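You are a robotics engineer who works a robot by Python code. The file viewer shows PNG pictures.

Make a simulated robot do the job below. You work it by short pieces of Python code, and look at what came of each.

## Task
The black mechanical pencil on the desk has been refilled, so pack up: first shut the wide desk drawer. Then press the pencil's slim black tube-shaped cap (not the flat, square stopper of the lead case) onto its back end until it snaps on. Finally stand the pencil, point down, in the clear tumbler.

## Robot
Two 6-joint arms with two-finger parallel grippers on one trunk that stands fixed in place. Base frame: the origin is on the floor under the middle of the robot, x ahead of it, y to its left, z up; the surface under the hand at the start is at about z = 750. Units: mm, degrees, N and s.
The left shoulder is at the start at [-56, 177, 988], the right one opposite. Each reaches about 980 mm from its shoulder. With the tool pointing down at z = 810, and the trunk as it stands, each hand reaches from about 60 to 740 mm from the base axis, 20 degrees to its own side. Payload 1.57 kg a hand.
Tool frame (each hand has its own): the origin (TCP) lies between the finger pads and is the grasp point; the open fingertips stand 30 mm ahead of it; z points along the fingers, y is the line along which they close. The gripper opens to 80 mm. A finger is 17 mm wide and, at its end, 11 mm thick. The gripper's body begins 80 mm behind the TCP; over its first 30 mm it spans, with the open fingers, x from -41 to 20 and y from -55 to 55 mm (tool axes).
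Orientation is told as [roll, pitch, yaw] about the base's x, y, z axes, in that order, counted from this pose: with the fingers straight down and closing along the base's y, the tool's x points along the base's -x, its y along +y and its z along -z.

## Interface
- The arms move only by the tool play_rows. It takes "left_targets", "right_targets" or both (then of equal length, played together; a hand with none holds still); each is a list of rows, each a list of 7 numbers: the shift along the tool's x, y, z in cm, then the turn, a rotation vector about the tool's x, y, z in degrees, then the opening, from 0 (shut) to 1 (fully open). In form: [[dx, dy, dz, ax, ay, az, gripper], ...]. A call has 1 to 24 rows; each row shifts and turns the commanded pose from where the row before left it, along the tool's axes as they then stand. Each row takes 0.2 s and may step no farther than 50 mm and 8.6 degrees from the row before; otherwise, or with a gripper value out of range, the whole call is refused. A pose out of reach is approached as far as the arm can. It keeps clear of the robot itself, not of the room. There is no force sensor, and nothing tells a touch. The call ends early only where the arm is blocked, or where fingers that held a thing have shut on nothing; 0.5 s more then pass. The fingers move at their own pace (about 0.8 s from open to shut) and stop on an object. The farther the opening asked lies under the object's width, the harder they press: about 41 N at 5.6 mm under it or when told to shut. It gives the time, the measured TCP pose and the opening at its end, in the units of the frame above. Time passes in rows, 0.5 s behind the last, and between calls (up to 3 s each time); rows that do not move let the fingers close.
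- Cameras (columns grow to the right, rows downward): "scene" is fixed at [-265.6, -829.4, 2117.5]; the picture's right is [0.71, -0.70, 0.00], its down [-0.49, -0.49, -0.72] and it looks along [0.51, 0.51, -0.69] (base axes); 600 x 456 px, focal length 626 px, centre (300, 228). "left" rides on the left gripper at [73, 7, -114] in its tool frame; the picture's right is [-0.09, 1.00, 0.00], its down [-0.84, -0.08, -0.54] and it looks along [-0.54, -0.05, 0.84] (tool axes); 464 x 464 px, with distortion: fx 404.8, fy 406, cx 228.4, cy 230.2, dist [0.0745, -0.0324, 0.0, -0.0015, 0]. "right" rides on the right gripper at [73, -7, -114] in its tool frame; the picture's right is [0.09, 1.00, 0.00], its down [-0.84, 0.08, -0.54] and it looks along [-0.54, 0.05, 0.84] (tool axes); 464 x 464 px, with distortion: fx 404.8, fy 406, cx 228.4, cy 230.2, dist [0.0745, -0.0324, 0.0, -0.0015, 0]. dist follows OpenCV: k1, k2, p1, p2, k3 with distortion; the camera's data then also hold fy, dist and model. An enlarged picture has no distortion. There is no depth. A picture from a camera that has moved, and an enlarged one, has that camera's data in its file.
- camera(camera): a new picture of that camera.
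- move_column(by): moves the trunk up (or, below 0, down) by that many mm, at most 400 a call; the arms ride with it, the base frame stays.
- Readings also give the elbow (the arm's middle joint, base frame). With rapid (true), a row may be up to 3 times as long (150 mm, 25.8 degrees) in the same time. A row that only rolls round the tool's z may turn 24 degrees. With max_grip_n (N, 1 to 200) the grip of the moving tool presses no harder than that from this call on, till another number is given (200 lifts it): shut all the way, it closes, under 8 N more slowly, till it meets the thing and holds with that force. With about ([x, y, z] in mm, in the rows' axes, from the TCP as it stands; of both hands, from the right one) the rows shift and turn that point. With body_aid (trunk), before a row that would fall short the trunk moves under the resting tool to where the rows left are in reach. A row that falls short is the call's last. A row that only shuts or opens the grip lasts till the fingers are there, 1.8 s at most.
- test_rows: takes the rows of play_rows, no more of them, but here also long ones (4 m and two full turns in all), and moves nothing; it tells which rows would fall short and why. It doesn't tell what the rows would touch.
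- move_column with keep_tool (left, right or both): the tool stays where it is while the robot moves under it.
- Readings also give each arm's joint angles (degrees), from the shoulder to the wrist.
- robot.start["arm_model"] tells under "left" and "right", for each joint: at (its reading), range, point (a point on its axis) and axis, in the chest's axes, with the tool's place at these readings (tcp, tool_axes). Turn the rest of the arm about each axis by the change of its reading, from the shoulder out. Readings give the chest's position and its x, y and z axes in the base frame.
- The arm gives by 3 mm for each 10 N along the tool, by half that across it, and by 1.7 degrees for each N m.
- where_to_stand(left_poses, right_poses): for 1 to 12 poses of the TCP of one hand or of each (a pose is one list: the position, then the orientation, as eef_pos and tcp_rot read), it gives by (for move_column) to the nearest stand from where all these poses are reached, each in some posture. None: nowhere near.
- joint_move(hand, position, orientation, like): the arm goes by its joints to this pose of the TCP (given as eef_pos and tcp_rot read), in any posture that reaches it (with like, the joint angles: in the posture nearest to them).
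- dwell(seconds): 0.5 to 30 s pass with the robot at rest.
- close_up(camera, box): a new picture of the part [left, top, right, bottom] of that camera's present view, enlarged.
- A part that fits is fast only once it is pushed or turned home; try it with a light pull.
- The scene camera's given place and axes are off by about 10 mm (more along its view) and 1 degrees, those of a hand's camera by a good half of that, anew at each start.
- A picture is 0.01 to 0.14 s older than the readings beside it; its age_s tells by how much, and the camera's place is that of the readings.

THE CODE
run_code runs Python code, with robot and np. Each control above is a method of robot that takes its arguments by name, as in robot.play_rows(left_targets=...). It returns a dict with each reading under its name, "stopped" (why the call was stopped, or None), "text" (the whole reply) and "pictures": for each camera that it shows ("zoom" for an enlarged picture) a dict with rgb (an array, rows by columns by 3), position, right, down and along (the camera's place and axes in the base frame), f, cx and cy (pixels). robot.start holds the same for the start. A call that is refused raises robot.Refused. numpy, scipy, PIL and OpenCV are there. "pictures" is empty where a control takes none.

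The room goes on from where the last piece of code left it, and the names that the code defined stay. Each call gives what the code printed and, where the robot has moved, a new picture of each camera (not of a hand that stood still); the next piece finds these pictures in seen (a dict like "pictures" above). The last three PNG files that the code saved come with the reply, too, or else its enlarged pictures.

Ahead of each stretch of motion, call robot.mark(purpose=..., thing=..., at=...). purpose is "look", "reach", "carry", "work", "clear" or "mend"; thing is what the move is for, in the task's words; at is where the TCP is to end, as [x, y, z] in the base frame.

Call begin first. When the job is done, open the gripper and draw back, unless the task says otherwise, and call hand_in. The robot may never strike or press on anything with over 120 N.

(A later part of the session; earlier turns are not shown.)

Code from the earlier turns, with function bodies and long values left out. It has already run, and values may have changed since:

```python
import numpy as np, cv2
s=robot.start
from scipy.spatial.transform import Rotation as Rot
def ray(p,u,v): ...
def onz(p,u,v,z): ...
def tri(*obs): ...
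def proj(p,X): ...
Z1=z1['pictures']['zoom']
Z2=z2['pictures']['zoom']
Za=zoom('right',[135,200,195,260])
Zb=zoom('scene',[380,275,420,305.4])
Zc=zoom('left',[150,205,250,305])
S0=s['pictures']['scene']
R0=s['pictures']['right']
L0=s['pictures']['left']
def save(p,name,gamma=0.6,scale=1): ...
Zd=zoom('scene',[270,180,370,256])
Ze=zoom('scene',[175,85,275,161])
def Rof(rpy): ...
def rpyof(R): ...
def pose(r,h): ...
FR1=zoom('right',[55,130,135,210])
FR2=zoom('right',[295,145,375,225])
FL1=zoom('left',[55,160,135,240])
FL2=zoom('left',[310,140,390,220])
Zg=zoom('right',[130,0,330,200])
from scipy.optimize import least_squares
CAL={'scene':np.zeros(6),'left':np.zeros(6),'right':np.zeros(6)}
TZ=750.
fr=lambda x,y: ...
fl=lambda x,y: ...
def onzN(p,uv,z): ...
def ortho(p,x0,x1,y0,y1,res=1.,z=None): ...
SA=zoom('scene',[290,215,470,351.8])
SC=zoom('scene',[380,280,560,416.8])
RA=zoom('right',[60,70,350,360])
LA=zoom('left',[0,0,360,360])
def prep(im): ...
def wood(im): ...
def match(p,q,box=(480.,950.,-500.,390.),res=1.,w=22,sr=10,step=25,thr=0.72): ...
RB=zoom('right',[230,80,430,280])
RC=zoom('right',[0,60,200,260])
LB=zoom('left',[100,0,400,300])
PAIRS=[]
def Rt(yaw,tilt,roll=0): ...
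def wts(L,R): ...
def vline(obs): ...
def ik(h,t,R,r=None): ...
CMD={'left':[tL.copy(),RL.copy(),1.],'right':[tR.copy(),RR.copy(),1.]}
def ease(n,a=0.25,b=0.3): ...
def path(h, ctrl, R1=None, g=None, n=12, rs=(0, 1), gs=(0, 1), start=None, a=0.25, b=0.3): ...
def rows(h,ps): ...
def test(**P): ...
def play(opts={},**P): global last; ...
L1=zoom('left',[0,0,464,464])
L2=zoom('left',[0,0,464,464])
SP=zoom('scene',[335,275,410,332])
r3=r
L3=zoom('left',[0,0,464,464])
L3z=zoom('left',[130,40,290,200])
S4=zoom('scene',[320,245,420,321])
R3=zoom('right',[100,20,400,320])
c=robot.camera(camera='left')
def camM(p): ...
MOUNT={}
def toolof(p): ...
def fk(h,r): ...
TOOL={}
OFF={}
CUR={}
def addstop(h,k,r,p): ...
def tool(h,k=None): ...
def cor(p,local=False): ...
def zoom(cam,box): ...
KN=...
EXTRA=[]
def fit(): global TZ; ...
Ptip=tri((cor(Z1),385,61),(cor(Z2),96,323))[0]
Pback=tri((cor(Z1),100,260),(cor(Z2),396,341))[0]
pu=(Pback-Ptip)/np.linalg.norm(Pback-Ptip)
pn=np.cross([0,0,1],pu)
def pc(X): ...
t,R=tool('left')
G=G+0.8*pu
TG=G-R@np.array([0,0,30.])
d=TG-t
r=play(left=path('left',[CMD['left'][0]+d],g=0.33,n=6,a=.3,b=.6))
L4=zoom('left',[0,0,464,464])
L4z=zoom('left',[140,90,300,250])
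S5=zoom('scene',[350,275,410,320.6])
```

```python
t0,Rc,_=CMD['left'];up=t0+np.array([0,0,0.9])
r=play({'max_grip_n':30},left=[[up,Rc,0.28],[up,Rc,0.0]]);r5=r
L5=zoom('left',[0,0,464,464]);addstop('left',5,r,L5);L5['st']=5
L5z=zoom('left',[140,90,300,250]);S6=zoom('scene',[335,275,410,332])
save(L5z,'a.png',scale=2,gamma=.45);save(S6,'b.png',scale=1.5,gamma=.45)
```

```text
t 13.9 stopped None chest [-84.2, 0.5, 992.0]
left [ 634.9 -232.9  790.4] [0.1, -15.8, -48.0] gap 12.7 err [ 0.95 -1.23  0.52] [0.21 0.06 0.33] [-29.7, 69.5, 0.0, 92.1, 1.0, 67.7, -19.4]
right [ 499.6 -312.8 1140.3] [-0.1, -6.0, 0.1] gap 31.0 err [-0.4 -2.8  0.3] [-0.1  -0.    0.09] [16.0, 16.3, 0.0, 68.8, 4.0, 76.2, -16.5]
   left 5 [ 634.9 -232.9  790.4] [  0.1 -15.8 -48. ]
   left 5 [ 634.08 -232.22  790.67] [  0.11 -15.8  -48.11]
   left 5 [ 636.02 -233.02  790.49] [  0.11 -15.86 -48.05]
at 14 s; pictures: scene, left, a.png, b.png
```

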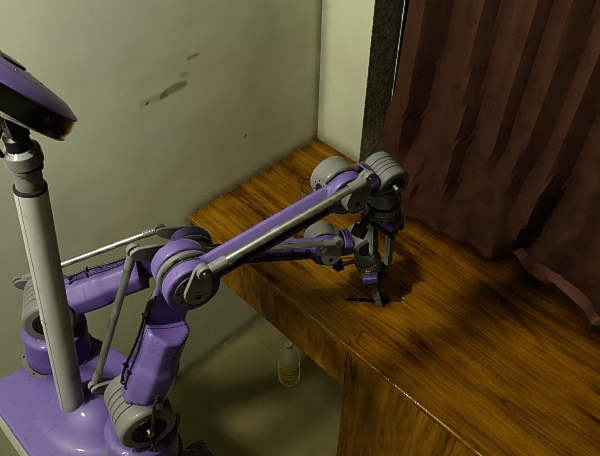

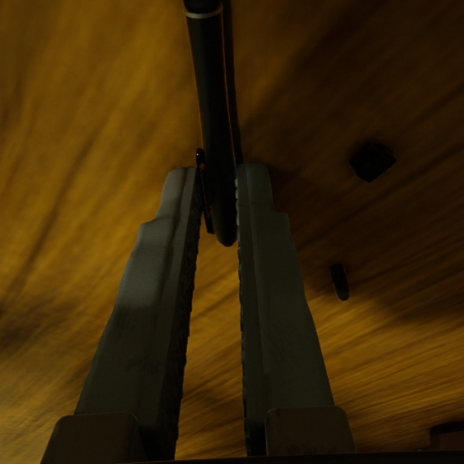

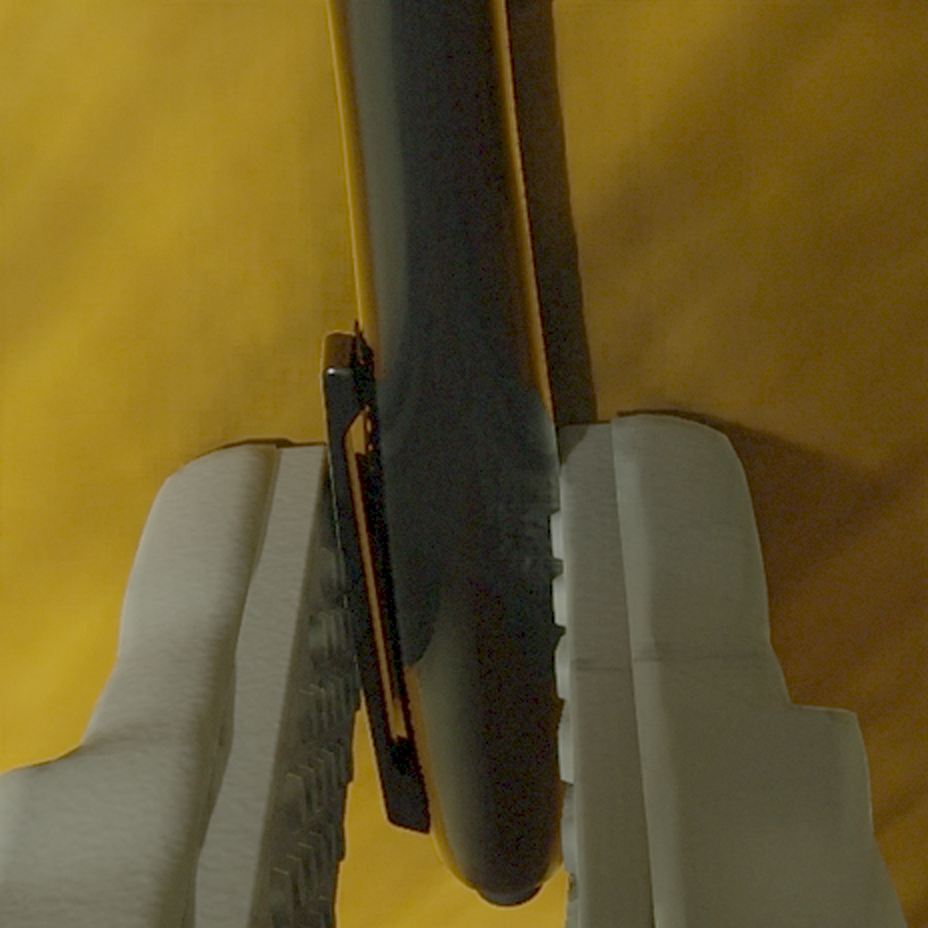

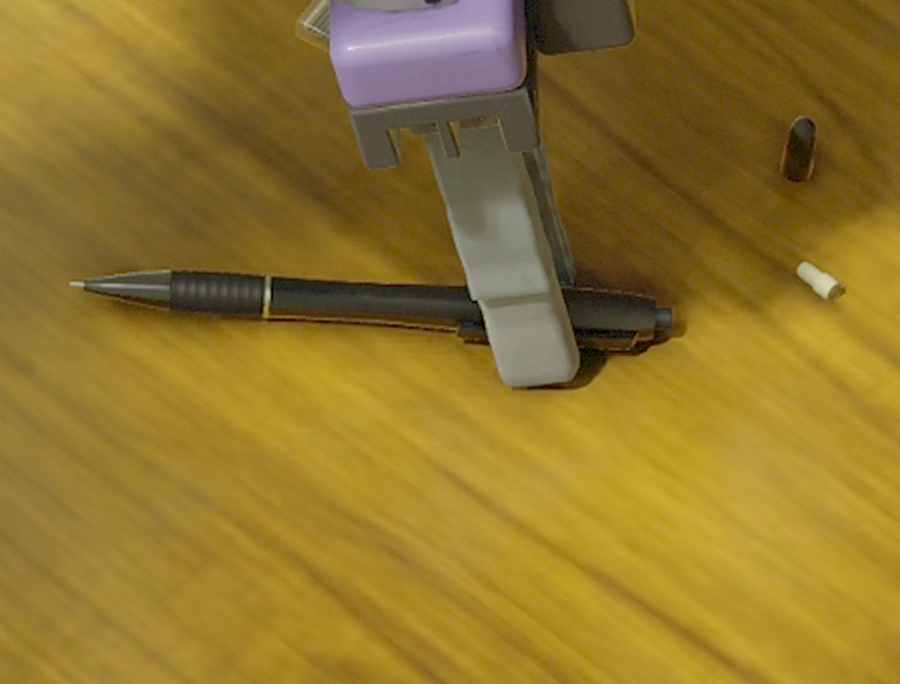

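```python
L5c=zoom('left',[300,245,380,325]);ST=zoom('scene',[280,160,340,205.6])
for p,q in((SA,L5),(L3,L5),(RA,L5)):
    a,b=match(p,q,w=14,step=12)
    if len(a): PAIRS.append((p,a,q,b,0,0.8))
fit()
t,R=tool('left')
Ptip=tri((cor(Z1),385,61),(cor(Z2),96,323))[0];Pback=tri((cor(Z1),100,260),(cor(Z2),396,341))[0]
a=onz(cor(S6),70/1.5,284/1.5,TZ+5.6);b=onz(cor(S6),671/1.5,320/1.5,TZ+5.6)
print(Ptip,Pback,a,b)
tipL=R.T@(a-t);backL=R.T@(b-t);print(tipL,backL)
for u,v in((415,10),(462,380),(507,880)):print(R.T@(onz(cor(L5z),u/2,v/2,TZ+5.6)-t))
save(L5c,'a.png',gamma=.45,scale=1.5);save(ST,'b.png',scale=1.5)
RAs=Rt(-46,87);TA=np.array([610,-35,930])-RAs@backL;print(TA)
t0=CMD['left'][0]
PL=path('left',[t0+[-8,8,90],TA+[10,-110,5],TA],RAs,n=17,rs=(.12,1))
print(np.array([np.r_[p[0]+p[1]@tipL,ik('left',p[0],p[1])] for p in PL]))
test(left=PL)
```

```text
scene left 27 [-1.01  0.04] [0.29 0.68]
right left 34 [-1.07  0.35] [0.15 1.26]
{'scene': array([-4.53,  1.26, -8.32, -1.46,  0.4 , -0.49]), 'left': array([ 2.81, -0.6 ,  9.97, -0.06,  0.22, -0.31]), 'right': array([ 5.32,  6.45, -0.06, -0.07,  0.09,  0.55])} 758.0063353280165 {('left', 0): array([ 0.23, -0.39, -0.27, -0.03,  0.02,  0.05]), ('right', 0): array([ 0.01, -0.56, -0.36, -0.01,  0.01, -0.02]), ('left', 3): array([ 0.28,  0.5 ,  0.34,  0.03, -0.04,  0.  ]), ('right', 3): array([-0.66,  0.06, -0.  ,  0.02, -0.  ,  0.01]), ('left', 4): array([0., 0., 0., 0., 0., 0.]), ('left', 5): array([ 0.1 ,  0.37,  0.25, -0.01, -0.01, -0.04])} 
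sd [2.14 1.32 2.07 0.05 0.08 0.06 0.29 0.25 0.47 0.06 0.09 0.08 0.35 0.33
 0.54 0.08 0.09 0.09 0.61] 
rms 0.500457836242334 kn [ 0.42 -0.04  0.48  1.28 -0.93 -0.91 -0.77  0.49  0.49 -0.2   1.03  1.08
 -1.47 -0.05 -0.85  1.07 -0.16  0.19  0.5   0.02 -1.39 -1.23 -0.36  0.19
  0.82 -0.12 -1.56  0.05  1.33 -0.41 -1.88 -0.17 -1.35 -0.22  0.11 -0.22
 -0.55 -0.32]
[ 570.76 -158.5   763.76] [ 662.15 -260.96  763.5 ] [ 571.11 -157.73  763.61] [ 661.93 -260.51  763.61]
[101.95   2.22  -0.68] [-30.     1.08  36.74]
[37.32  1.81 17.65]
[14.42  1.92 24.14]
[-29.9    0.8   36.71]
[582.64  -8.23 901.97]
[[ 569.94 -156.49  766.17  -30.     68.     93.     -1.     68.     20.
   644.  ]
 [ 568.74 -154.68  776.78  -30.     66.     93.     -1.     68.     20.
   643.  ]
 [ 566.37 -149.9   792.3   -29.     64.     93.     -1.     68.     20.
   640.  ]
 [ 564.4  -143.    801.25  -29.     56.     98.     -3.     63.     22.
   616.  ]
 [ 562.59 -133.48  807.19  -27.     49.    104.     -7.     58.     24.
   588.  ]
 [ 561.11 -122.04  810.93  -26.     44.    108.    -11.     52.     28.
   559.  ]
 [ 560.18 -109.47  812.73  -24.     39.    113.    -16.     48.     32.
   530.  ]
 [ 559.94  -96.33  812.99  -22.     36.    117.    -23.     43.     38.
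   502.  ]
 [ 560.47  -82.97  812.15  -19.     34.    121.    -31.     40.     46.
   477.  ]
 [ 561.77  -69.59  810.58  -17.     32.    126.    -40.     37.     54.
   453.  ]
 [ 563.85  -56.3   808.58  -14.     32.    130.    -51.     36.     64.
   433.  ]
 [ 566.67  -43.13  806.4   -11.     32.    134.    -63.     36.     74.
   416.  ]
 [ 570.13  -30.36  804.27   -9.     34.    139.    -73.     37.     83.
   403.  ]
 [ 573.78  -18.99  802.47   -6.     36.    142.    -82.     39.     90.
   396.  ]
 [ 577.03  -10.05  801.18   -5.     38.    145.    -89.     41.     95.
   392.  ]
 [ 579.27   -4.33  800.43   -4.     39.    147.    -93.     42.     98.
   391.  ]
 [ 580.07   -2.37  800.19   -3.     40.    147.    -94.     43.     99.
   391.  ]]
left max step 20.698774238457347 5.934114103824301
 min [-30.  32.  93. -94.  36.  20. 391.] max [ -3.  68. 147.  -1.  68.  99. 644.] end [ -3.  40. 147. -94.  43.  99. 391.]
every row is in reach
at 14 s; pictures: scene, a.png, b.png
```

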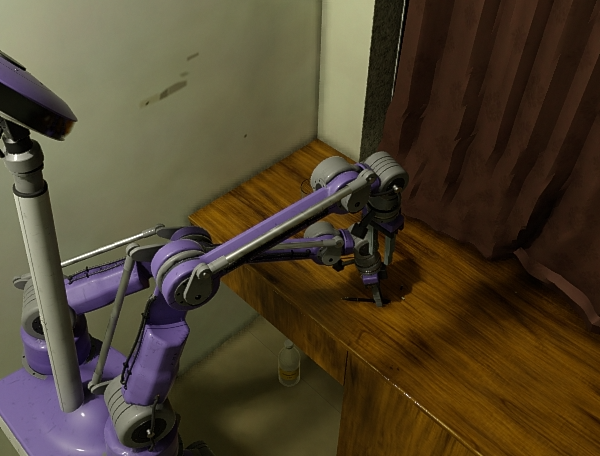

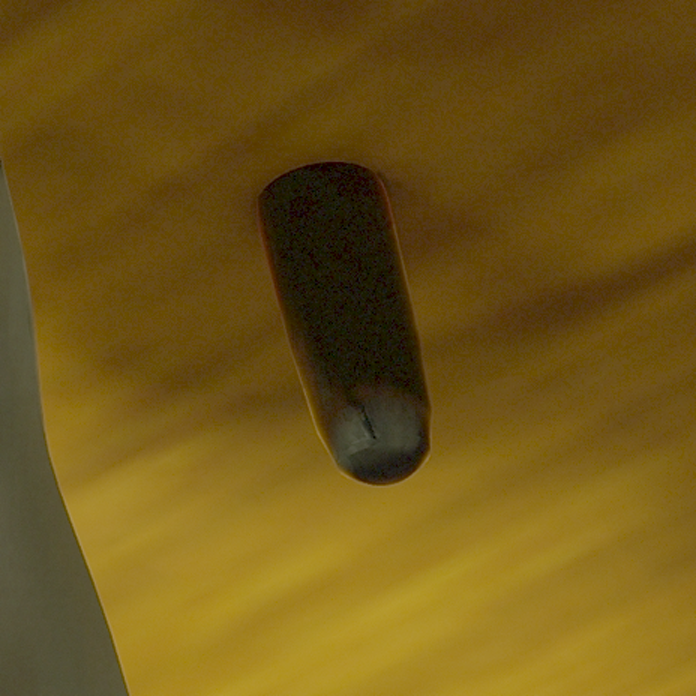

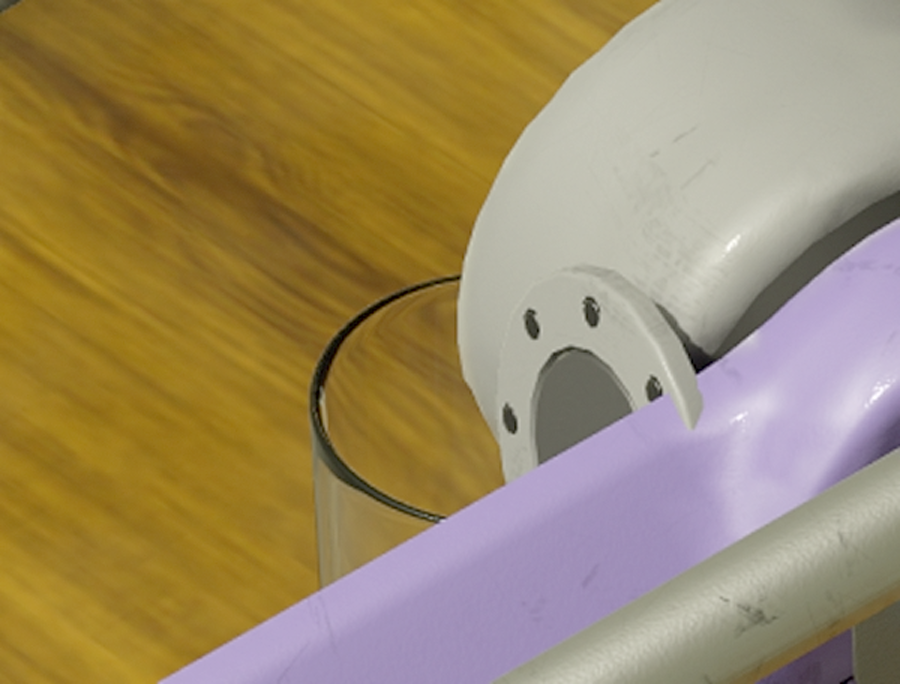

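```python
robot.mark(purpose='carry',thing='black mechanical pencil',at=[float(v) for v in TA.round()])
r=play(left=PL);r6=r
L6=zoom('left',[0,0,464,464]);addstop('left',6,r,L6);L6['st']=6
L6z=zoom('left',[140,90,300,250])
t,R=tool('left')
def szoom(X,w):
    u,v=proj(cor(S0),X);return zoom('scene',[u-w/2,v-w*.38,u+w/2,v+w*.38])
S7=szoom(t+R@(tipL+backL)/2,75)
save(L6z,'a.png',scale=2,gamma=.45);save(S7,'b.png',scale=1.5,gamma=.45)
print(1.5*proj(cor(S7),t+R@tipL),1.5*proj(cor(S7),t+R@backL))
print('cap',tri((cor(Za),220,364),(cor(Zb),320,214),(cor(L5c),323/1.5,203/1.5)),tri((cor(Za),210,408),(cor(Zb),329,163),(cor(L5c),379/1.5,434/1.5)))
print(onz(cor(L5c),258/1.5,210/1.5,TZ),onz(cor(L5c),387/1.5,195/1.5,TZ),onz(cor(L5c),322/1.5,440/1.5,TZ+15),onz(cor(L5c),431/1.5,420/1.5,TZ+15))
```

```text
t 17.8 stopped None chest [-84.1, 0.4, 992.0]
left [581.8  -7.8 903.4] [-1.3, -86.9, -44.6] gap 12.7 err [-0.84  0.43  1.43] [0.02 0.12 0.1 ] [-3.1, 39.8, 0.0, 147.2, 94.0, 42.9, -98.9]
right [ 499.7 -312.9 1140.2] [-0.1, -6.0, 0.1] gap 31.0 err [-0.3 -2.9  0.2] [-0.1  -0.    0.09] [16.0, 16.3, 0.0, 68.8, 4.0, 76.2, -16.5]
   left 6 [581.8  -7.8 903.4] [ -1.3 -86.9 -44.6]
   left 6 [582.01  -8.65 901.83] [  0.46 -86.85 -46.39]
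   left 6 [583.31  -7.46 901.89] [ -0.47 -86.91 -45.48]
[349.52 526.35] [556.73 146.66]
cap (array([ 720.63, -250.54,  758.02]), [0.38464579730370985, 0.07121835214530896, 0.3334584985035334]) (array([ 720.48, -250.52,  773.21]), [0.27207913115344595, 0.0934816169223902, 0.3184222672466778])
[ 718.61 -253.11  758.01] [ 723.45 -247.92  758.01] [ 719.11 -252.79  773.01] [ 722.37 -248.1   773.01]
at 18 s; pictures: scene, left, a.png, b.png
```

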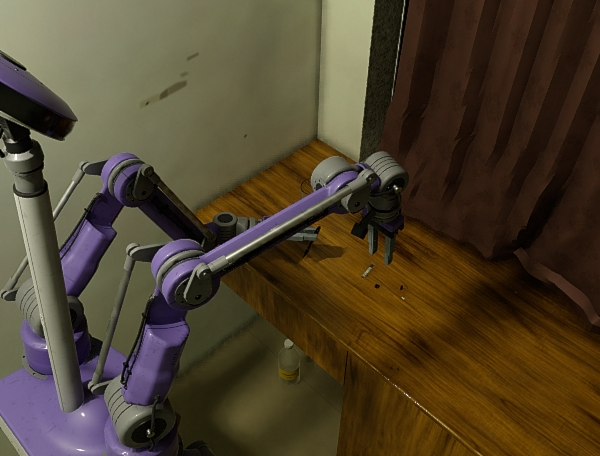

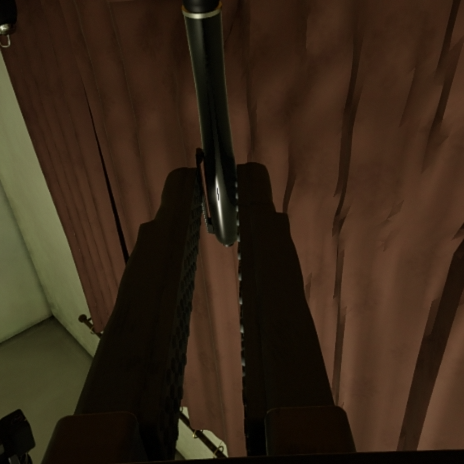

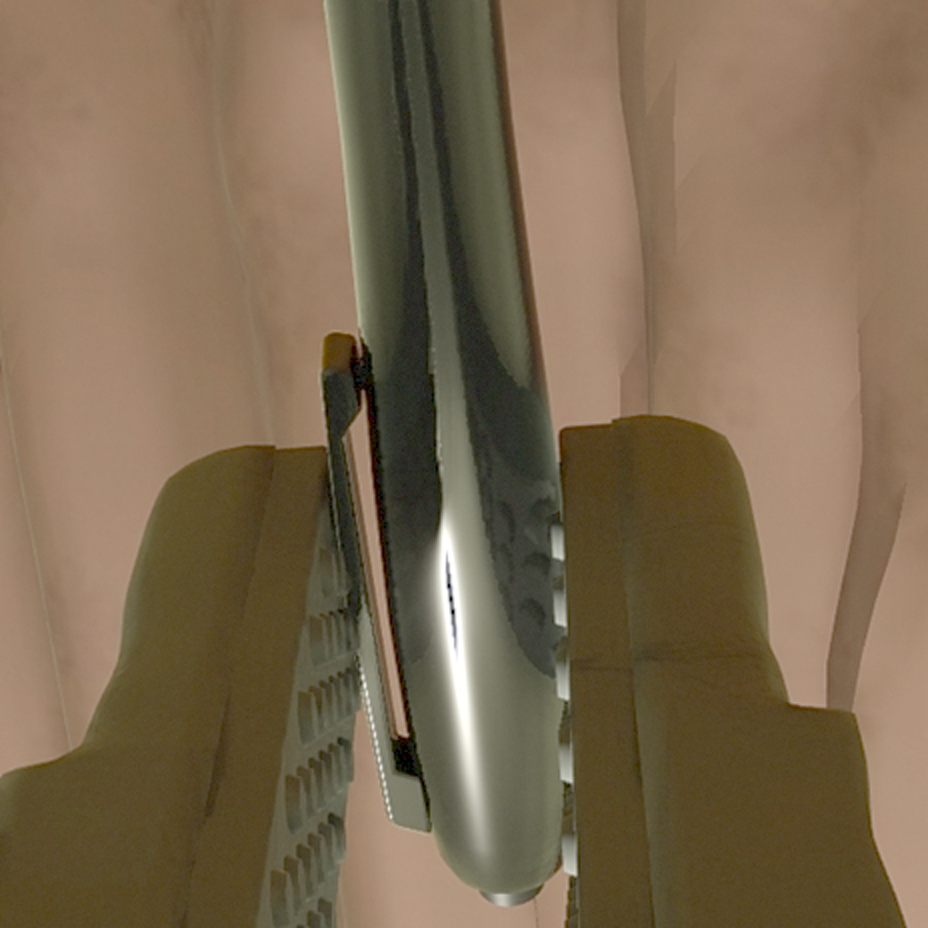

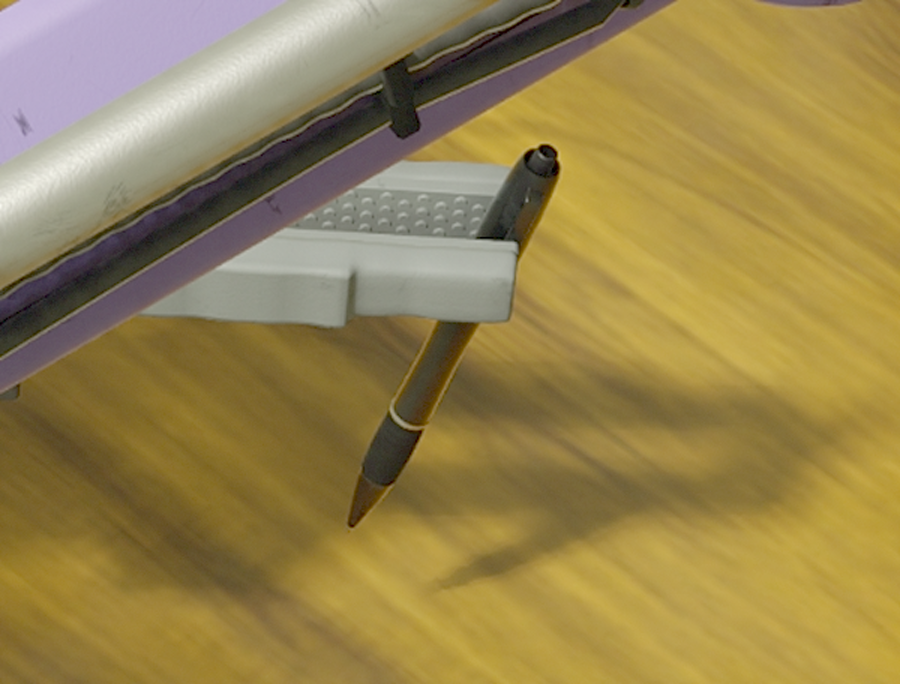

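```python
def zavg(cam,box,n=4):
    ps=[zoom(cam,box) for _ in range(n)];p=ps[0];p['rgb']=np.mean([q['rgb'] for q in ps],0).astype(np.float32);return p
def szoom(X,w,n=4):
    u,v=proj(cor(S0),X);return zavg('scene',[u-w/2,v-w*.38,u+w/2,v+w*.38],n)
t,R=tool('left')
S8=szoom(t+R@backL,20);save(S8,'a.png',gamma=.45,scale=1.5)
CAP=np.array([720.6,-250.5,TZ])
RC_=Rt(0,15)
TC=CAP+[0,0,7.5]-RC_@np.array([0,0,30.]);THc=TC-RC_@np.array([0,0,38.])
print(TC,ik('right',TC,RC_))
PR=path('right',[(660,-255,1000),THc],RC_,0.3,n=13,rs=(0,.85))
test(right=PR+[[TC,RC_,.3]])
```

```text
[ 712.84 -250.5   794.48] [ -6.  58. 100.   3.  67.  -7. 616.]
right max step 37.99999999999997 1.0179112657517262
 min [-15.  17.  69.   3.  67. -16. 592.] max [ -6.  58. 100.   4.  76.  -7. 616.] end [ -6.  58. 100.   3.  67.  -7. 616.]
every row is in reach
at 18 s; pictures: scene, a.png
```

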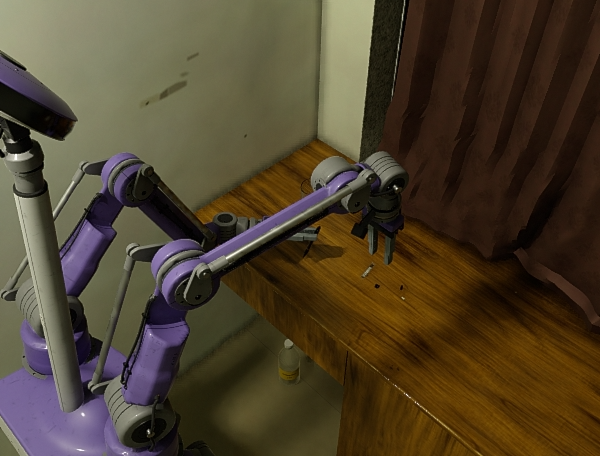

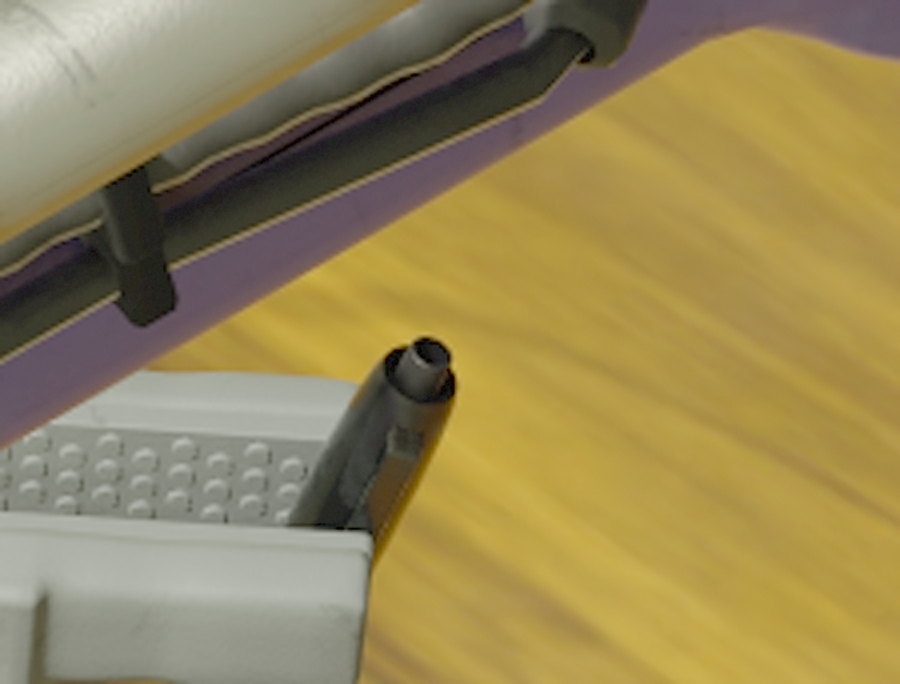

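```python
robot.mark(purpose='reach',thing='slim black tube-shaped cap',at=[float(v) for v in TC.round()])
offR=tool('right')[0]-CMD['right'][0];print(offR)
PR=path('right',[(660,-255,1000),THc-offR],RC_,0.3,n=13,rs=(0,.85))
r=play(right=PR);r7=r
R7=zoom('right',[0,0,464,464]);addstop('right',7,r,R7);R7['st']=7
u,v=proj(cor(R7),CAP+[0,0,9]);print(u,v)
R7z=zavg('right',[u-70,v-50,u+70,v+90]);S9=szoom(CAP+[0,0,25],50)
save(R7z,'a.png',gamma=.45,scale=2);save(S9,'b.png',gamma=.45,scale=1.5)
print(2*proj(cor(R7z),CAP),2*proj(cor(R7z),CAP+[0,0,15.2]))
```

```text
[-0.06 -1.81 -0.65]
t 20.8 stopped None chest [-84.0, 0.5, 992.0]
left [582.2  -7.6 903.2] [-1.7, -86.8, -44.2] gap 12.7 err [-0.44  0.63  1.23] [0.08 0.21 0.1 ] [-3.1, 39.8, 0.0, 147.2, 94.0, 43.0, -98.8]
right [ 704.8 -250.7  831.7] [0.1, -15.1, -0.1] gap 24.7 err [ 1.74 -2.01 -0.13] [ 0.1  -0.1  -0.07] [6.2, 54.0, 0.0, 98.4, 2.7, 66.7, -6.7]
   right 7 [ 704.8 -250.7  831.7] [  0.1 -15.1  -0.1]
   right 7 [ 704.76 -251.64  830.04] [  0.12 -15.09  -0.05]
   right 7 [ 705.29 -250.67  829.17] [  0.03 -15.09  -0.06]
216.28069057314124 136.4452192805175
[471.78 265.03] [464.81 390.93]
at 21 s; pictures: scene, right, a.png, b.png
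```

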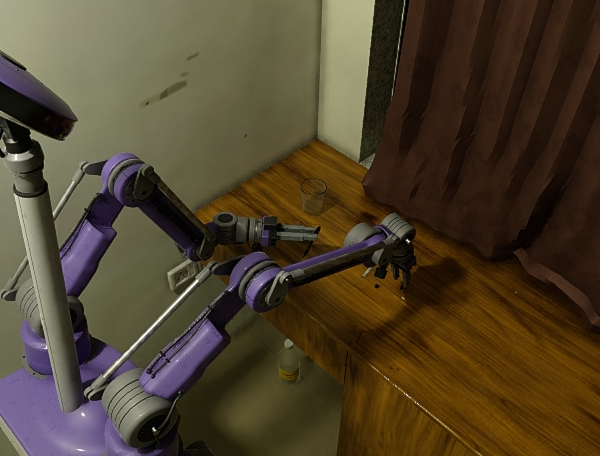

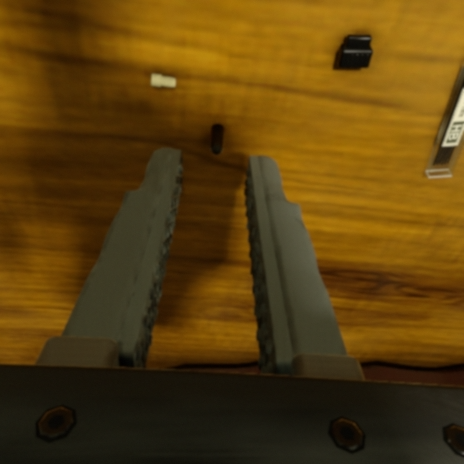

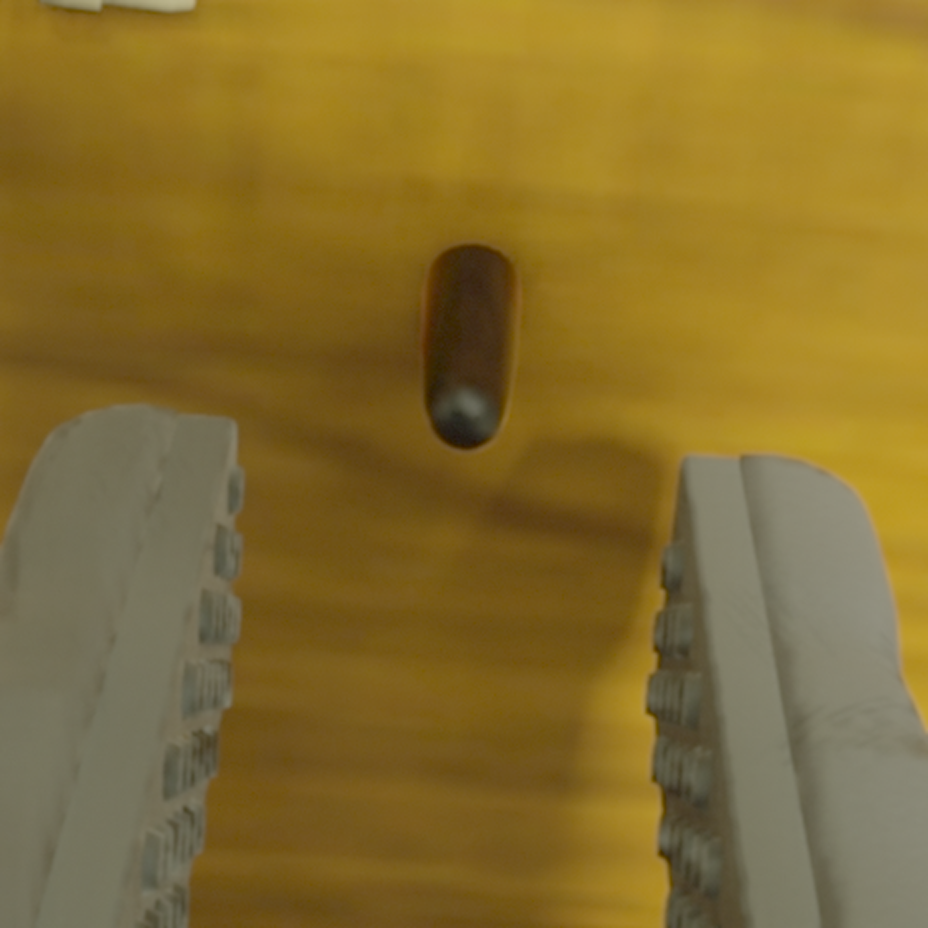

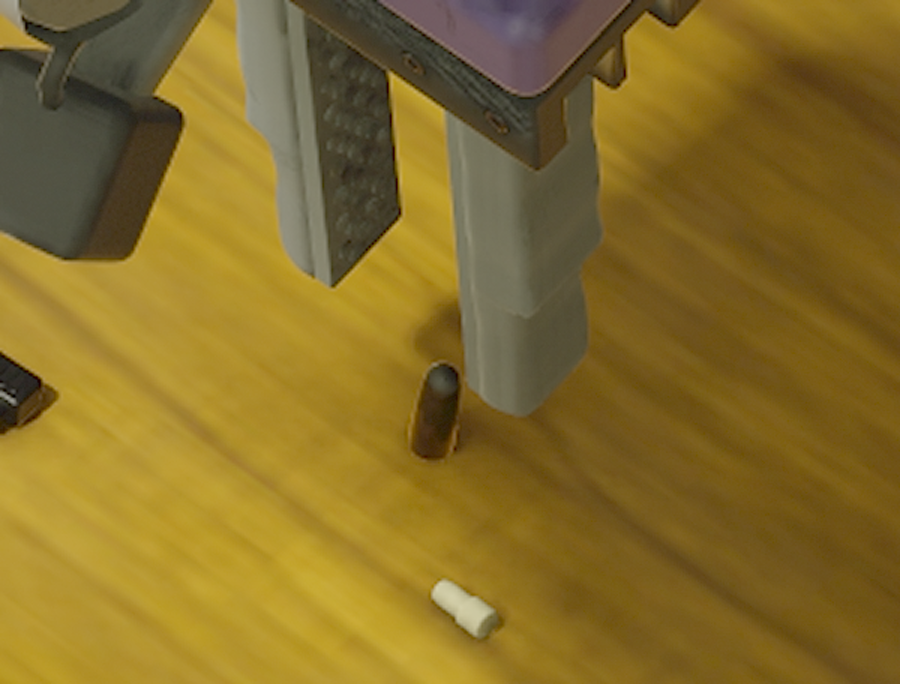

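```python
KN+=[(R7z,'right',7,(8.5,-12.1,30),(237/2,418/2),3),(R7z,'right',7,(8.5,12.1,30),(682/2,455/2),3),
(S9,'right',7,(8.5,12.1,30),(331/1.5,288/1.5),2),(S9,'right',7,(-8.5,12.1,30),(402/1.5,214/1.5),2),(S9,'right',7,(8.5,-12.1,30),(466/1.5,383/1.5),2)]
KN=[(p,h,k,(X[0]*8.35/8.5,X[1]+np.sign(X[1])*0.3,X[2]),uv,sg) for p,h,k,X,uv,sg in KN]
for p,q in((SA,R7),(RA,R7),(L3,R7),(L5,R7)):
    a,b=match(p,q,w=14,step=12)
    if len(a): PAIRS.append((p,a,q,b,0,0.8))
PAIRS.append((R7z,np.array([[472/2,281/2]]),S9,np.array([[432/1.5,441/1.5]]),0,0.25))
PAIRS.append((R7z,np.array([[465/2,409/2]]),S9,np.array([[441/1.5,381/1.5]]),15.2,0.25))
fit()
CAP=tri((cor(R7z),472/2,281/2),(cor(S9),432/1.5,441/1.5),(cor(L5c),323/1.5,203/1.5));print(CAP);CAP=onz(cor(R7z),472/2,281/2,TZ);print(CAP)
ST=szoom([776,153,805],60);save(ST,'a.png',gamma=.5,scale=1.5)
t,R=tool('left');S10=szoom(t+R@(tipL+backL)/2,60);save(S10,'b.png',gamma=.5,scale=1.5)
```

```text
scene right 71 [ 1.68 -0.  ] [0.28 0.55]
right right 69 [ 1.65 -0.01] [0.29 0.71]
left right 3 [ 1.52 -0.4 ] [0.34 1.44]
{'scene': array([-3.7 ,  1.71, -9.45, -1.43,  0.36, -0.51]), 'left': array([ 2.74, -0.37,  9.39, -0.04,  0.25, -0.33]), 'right': array([ 5.16,  6.48, -0.75, -0.07,  0.14,  0.49])} 758.3442963862664 {('left', 0): array([ 0.23, -0.2 , -0.07, -0.03,  0.02,  0.06]), ('right', 0): array([ 0.19, -0.63, -0.39, -0.  ,  0.  , -0.06]), ('left', 3): array([ 0.49,  0.37,  0.29,  0.03, -0.04, -0.  ]), ('right', 3): array([-0.42,  0.03, -0.03,  0.02, -0.02, -0.02]), ('left', 4): array([-0.,  0.,  0., -0.,  0.,  0.]), ('left', 5): array([ 0.2 ,  0.32,  0.23, -0.01, -0.  , -0.03]), ('left', 6): array([-0., -0.,  0., -0.,  0., -0.]), ('right', 7): array([-0.76,  0.06, -0.07, -0.02,  0.03,  0.07])} 
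sd [1.94 1.23 1.72 0.04 0.07 0.05 0.28 0.24 0.42 0.06 0.08 0.07 0.28 0.26
 0.45 0.06 0.08 0.07 0.49] 
rms 0.5176286481807593 kn [ 0.29  0.5   0.26  0.89 -0.45 -0.06 -0.26  0.36  0.23 -0.08  0.59  0.37
 -0.95  0.09 -0.59  0.63 -0.11 -0.08  0.17  0.06 -0.78 -0.92 -0.2   0.12
  0.61  0.02 -0.91  0.33  0.84 -0.27 -1.16 -0.09 -1.32 -0.16 -0.18 -0.58
 -0.08 -0.1   1.71  0.28 -1.78 -0.34  0.74  1.08  0.46  0.87 -1.84 -0.46]
(array([ 721.02, -250.37,  758.46]), [0.30981849808172995, 0.2825081565060494, 0.050250558012083585])
[ 720.73 -250.43  758.34]
at 21 s; pictures: a.png, b.png
```

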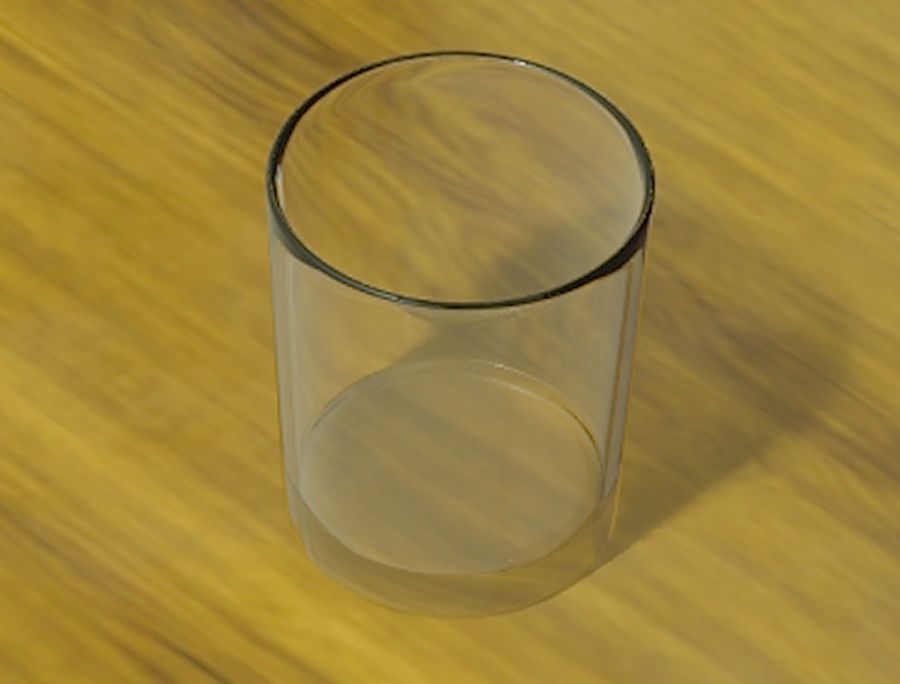

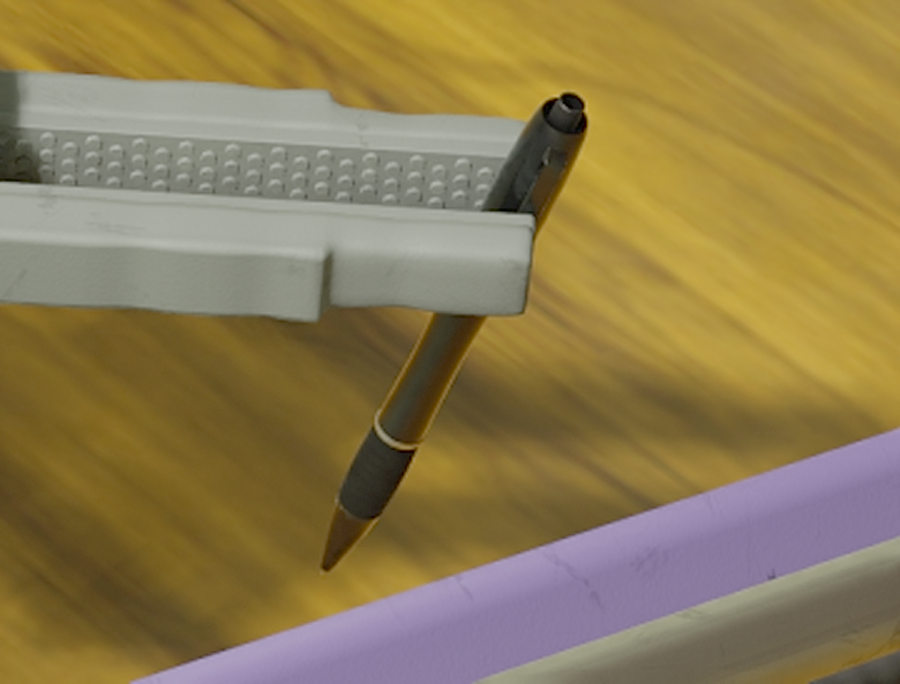

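```python
t,R=tool('right')
TC=CAP+[0,0.05,7.8]-R@np.array([2,0,30.]);d=TC-t;print(TC,d)
r=play(right=path('right',[CMD['right'][0]+d],g=0.2,n=6,a=.3,b=.6));r8=r
R8=zoom('right',[0,0,464,464]);addstop('right',8,r,R8);R8['st']=8
BOXR=[165,110,265,210]
R8z=zavg('right',BOXR);S11=szoom(CAP+[0,0,15],40)
save(R8z,'a.png',gamma=.45,scale=2);save(S11,'b.png',gamma=.45,scale=1.5)
print(2*proj(cor(R8z),CAP),2*proj(cor(R8z),CAP+[0,0,15.2]))
```

```text
[ 714.86 -250.41  795.63] [ 10.68   0.54 -34.6 ]
t 22.4 stopped None chest [-84.1, 0.5, 992.0]
left [582.2  -7.5 903.2] [-1.7, -86.8, -44.2] gap 12.7 err [-0.44  0.73  1.23] [0.08 0.21 0.1 ] [-3.1, 39.8, 0.0, 147.2, 94.0, 43.0, -98.8]
right [ 713.2 -251.   797.3] [0.1, -15.1, -0.1] gap 17.0 err [-0.54 -2.85  0.06] [ 0.1  -0.1  -0.07] [6.0, 58.6, 0.0, 99.8, 2.7, 66.7, -6.6]
   right 8 [ 713.2 -251.   797.3] [  0.1 -15.1  -0.1]
   right 8 [ 713.63 -250.65  798.11] [  0.02 -15.19  -0.1 ]
   right 8 [ 714.84 -249.44  796.95] [  0.09 -15.1    0.02]
[465.81 412.54] [452.72 637.1 ]
at 22 s; pictures: scene, right, a.png, b.png
```

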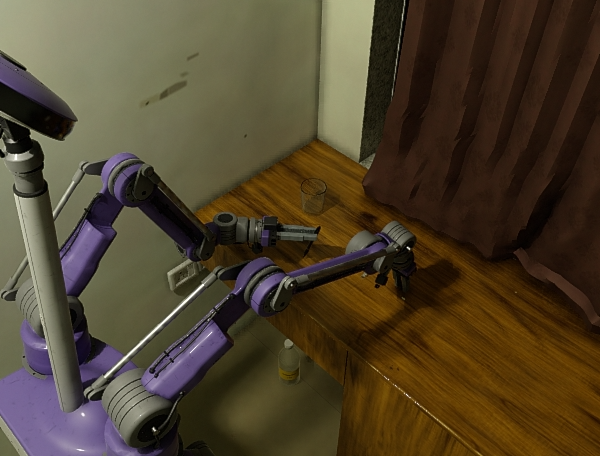

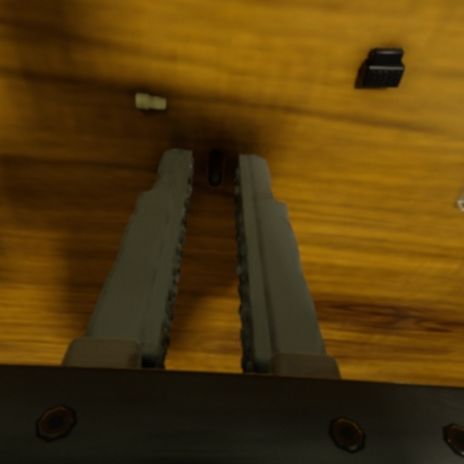

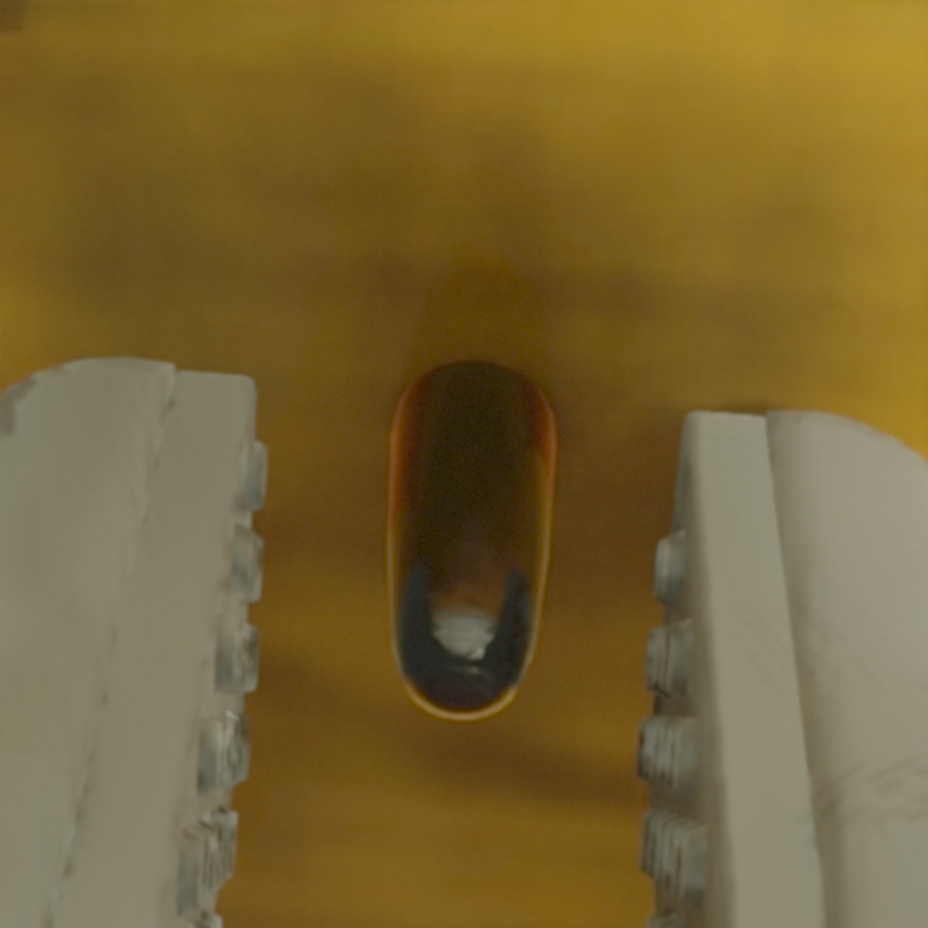

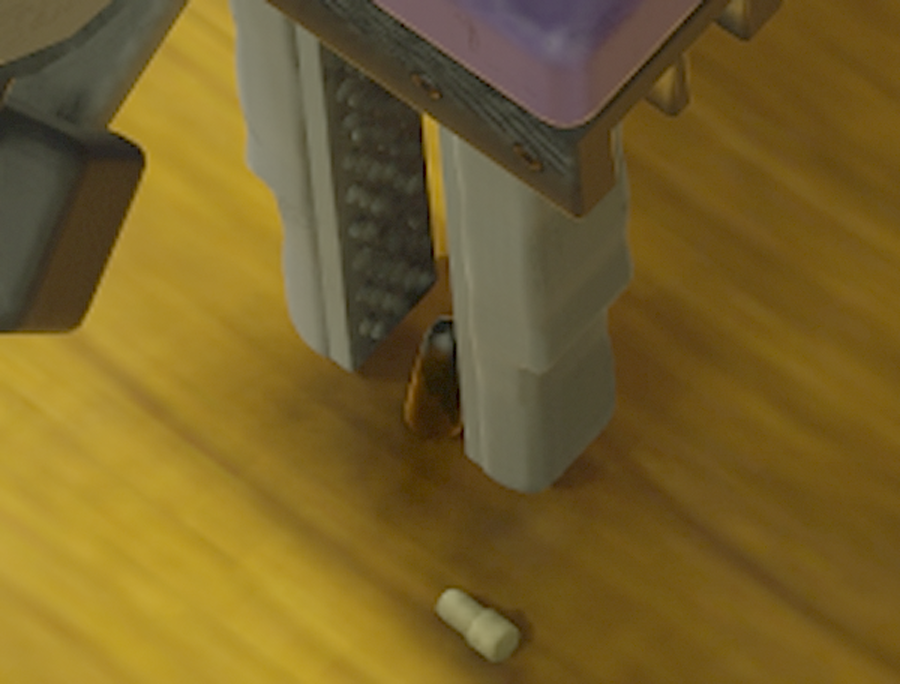

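```python
KN+=[(R8z,'right',8,(8.35,-8.5,30),(255/2,375/2),3),(R8z,'right',8,(8.35,8.5,30),(685/2,410/2),3),
(S11,'right',8,(8.35,8.5,30),(355/1.5,374/1.5),2),(S11,'right',8,(-8.35,8.5,30),(438/1.5,280/1.5),2),(S11,'right',8,(8.35,-8.5,30),(464/1.5,455/1.5),2)]
for p,q in((SA,R8),(R7,R8)):
    a,b=match(p,q,w=14,step=12)
    if len(a): PAIRS.append((p,a,q,b,0,0.8))
PAIRS.append((R8z,np.array([[474/2,428/2]]),R7z,np.array([[472/2,281/2]]),0,0.15))
fit()
t,R=tool('right');CAP=onz(cor(R8z),474/2,428/2,TZ)
print(t,TC,CAP,'cap base in tool',R.T@(CAP-t),'axis',R.T@[0,0,1],'tip height',(t+R@[2,0,30])[2]-TZ)
```

```text
scene right 41 [0.65 0.5 ] [0.14 0.54]
right right 28 [0.59 0.2 ] [0.23 0.57]
{'scene': array([-3.31,  1.98, -9.07, -1.42,  0.35, -0.52]), 'left': array([ 2.72, -0.35,  9.34, -0.04,  0.26, -0.34]), 'right': array([ 5.12,  6.49, -0.8 , -0.07,  0.17,  0.48])} 758.4427898437474 {('left', 0): array([ 0.25, -0.19, -0.07, -0.03,  0.02,  0.06]), ('right', 0): array([ 0.3 , -0.63, -0.42, -0.01,  0.  , -0.07]), ('left', 3): array([ 0.56,  0.48,  0.32,  0.03, -0.04, -0.01]), ('right', 3): array([-0.32,  0.07, -0.05,  0.01, -0.02, -0.03]), ('left', 4): array([-0.,  0.,  0., -0., -0., -0.]), ('left', 5): array([ 0.26,  0.42,  0.26, -0.01, -0.  , -0.03]), ('left', 6): array([ 0.,  0., -0., -0., -0.,  0.]), ('right', 7): array([-0.59,  0.17, -0.1 , -0.03,  0.02,  0.07]), ('right', 8): array([-0.48, -0.35,  0.01,  0.02,  0.01,  0.03])} 
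sd [1.86 1.21 1.59 0.04 0.07 0.05 0.28 0.24 0.41 0.06 0.08 0.07 0.25 0.22
 0.42 0.06 0.07 0.07 0.44] 
rms 0.5250325725232841 kn [ 0.22  0.45  0.19  0.84 -0.6  -0.05 -0.39  0.35  0.23 -0.12  0.57  0.33
 -1.04  0.11 -0.64  0.63 -0.04 -0.07  0.26  0.07 -0.72 -0.91 -0.15  0.12
  0.67  0.02 -0.88  0.33  0.82 -0.29 -1.2  -0.09 -1.26 -0.07 -0.11 -0.55
 -0.01 -0.06  1.63  0.25 -1.89 -0.35  1.02  1.2   0.75  0.99 -1.57 -0.34
  1.98  0.53 -1.92  0.03 -0.81  0.21  0.33  0.77 -1.38 -1.15]
[ 713.41 -250.71  797.47] [ 714.86 -250.41  795.63] [ 721.   -250.3   758.44] cap base in tool [ 2.85  0.35 39.65] axis [-0.26  0.   -0.97] tip height 9.539057298727812
at 22 s; pictures: none, as the robot has not moved
```

```python
t0,Rc,g=CMD['right'];t1=t0+np.array([0.5,0.3,-2.0])
r=play({'max_grip_n':30},right=[[t1,Rc,g],[t1,Rc,0.15],[t1,Rc,0.0]]);r9=r
R9=zoom('right',[0,0,464,464]);addstop('right',9,r,R9);R9['st']=9
R9z=zavg('right',BOXR);S12=szoom(CAP+[0,0,15],40)
save(R9z,'a.png',gamma=.45,scale=2);save(S12,'b.png',gamma=.45,scale=1.5)
for p,q in((R8,R9),):
    a,b=match(p,q,w=14,step=12)
    if len(a): PAIRS.append((p,a,q,b,0,0.4))
fit();print(tool('right')[0]-tool('right',8)[0])
```

```text
t 24.0 stopped None chest [-84.0, 0.5, 992.0]
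left [582.2  -7.5 903.2] [-1.8, -87.1, -44.2] gap 12.7 err [-0.44  0.73  1.23] [-0.14 -0.    0.  ] [-3.1, 39.8, 0.0, 147.2, 94.0, 43.0, -98.8]
right [ 714.7 -249.3  795.1] [0.1, -15.1, -0.1] gap 5.5 err [ 0.46 -1.45 -0.14] [ 0.1  -0.1  -0.07] [6.0, 59.1, 0.0, 99.9, 2.6, 66.7, -6.5]
   right 9 [ 714.7 -249.3  795.1] [  0.1 -15.1  -0.1]
   right 9 [ 714.52 -248.94  795.03] [ -0.01 -15.26   0.04]
   right 9 [ 715.87 -249.94  793.57] [  0.02 -15.08  -0.04]
right right 33 [0.58 0.45] [0.08 0.41]
{'scene': array([-3.14,  2.06, -9.11, -1.42,  0.34, -0.53]), 'left': array([ 2.69, -0.35,  9.32, -0.04,  0.28, -0.35]), 'right': array([ 5.09,  6.49, -0.82, -0.07,  0.18,  0.48])} 758.4481593147005 {('left', 0): array([ 0.23, -0.16, -0.04, -0.03,  0.01,  0.06]), ('right', 0): array([ 0.34, -0.62, -0.42, -0.01, -0.  , -0.07]), ('left', 3): array([ 0.64,  0.53,  0.33,  0.03, -0.04, -0.01]), ('right', 3): array([-0.25,  0.09, -0.05,  0.01, -0.03, -0.03]), ('left', 4): array([ 0., -0.,  0.,  0.,  0.,  0.]), ('left', 5): array([ 0.33,  0.47,  0.27, -0.01, -0.  , -0.02]), ('left', 6): array([-0.,  0.,  0., -0., -0., -0.]), ('right', 7): array([-0.47,  0.27, -0.12, -0.03,  0.02,  0.07]), ('right', 8): array([-0.27, -0.22, -0.12,  0.02, -0.02,  0.03]), ('right', 9): array([-0.52, -0.36,  0.11,  0.  ,  0.04, -0.01])} 
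sd [1.83 1.2  1.54 0.04 0.06 0.05 0.28 0.24 0.41 0.06 0.08 0.07 0.24 0.22
 0.42 0.06 0.07 0.07 0.42] 
rms 0.5336918042688705 kn [ 0.27  0.44  0.22  0.83 -0.58 -0.03 -0.38  0.36  0.21 -0.15  0.55  0.31
 -1.08  0.13 -0.67  0.63 -0.03 -0.07  0.28  0.08 -0.72 -0.9  -0.11  0.12
  0.72  0.02 -0.85  0.33  0.81 -0.3  -1.22 -0.09 -1.25 -0.05 -0.11 -0.54
 -0.01 -0.05  1.66  0.25 -1.86 -0.34  1.    1.18  0.73  0.98 -1.59 -0.36
  2.03  0.53 -1.88  0.04 -0.75  0.2   0.38  0.76 -1.33 -1.16]
[ 0.89  0.83 -2.66]
at 24 s; pictures: scene, right, a.png, b.png
```

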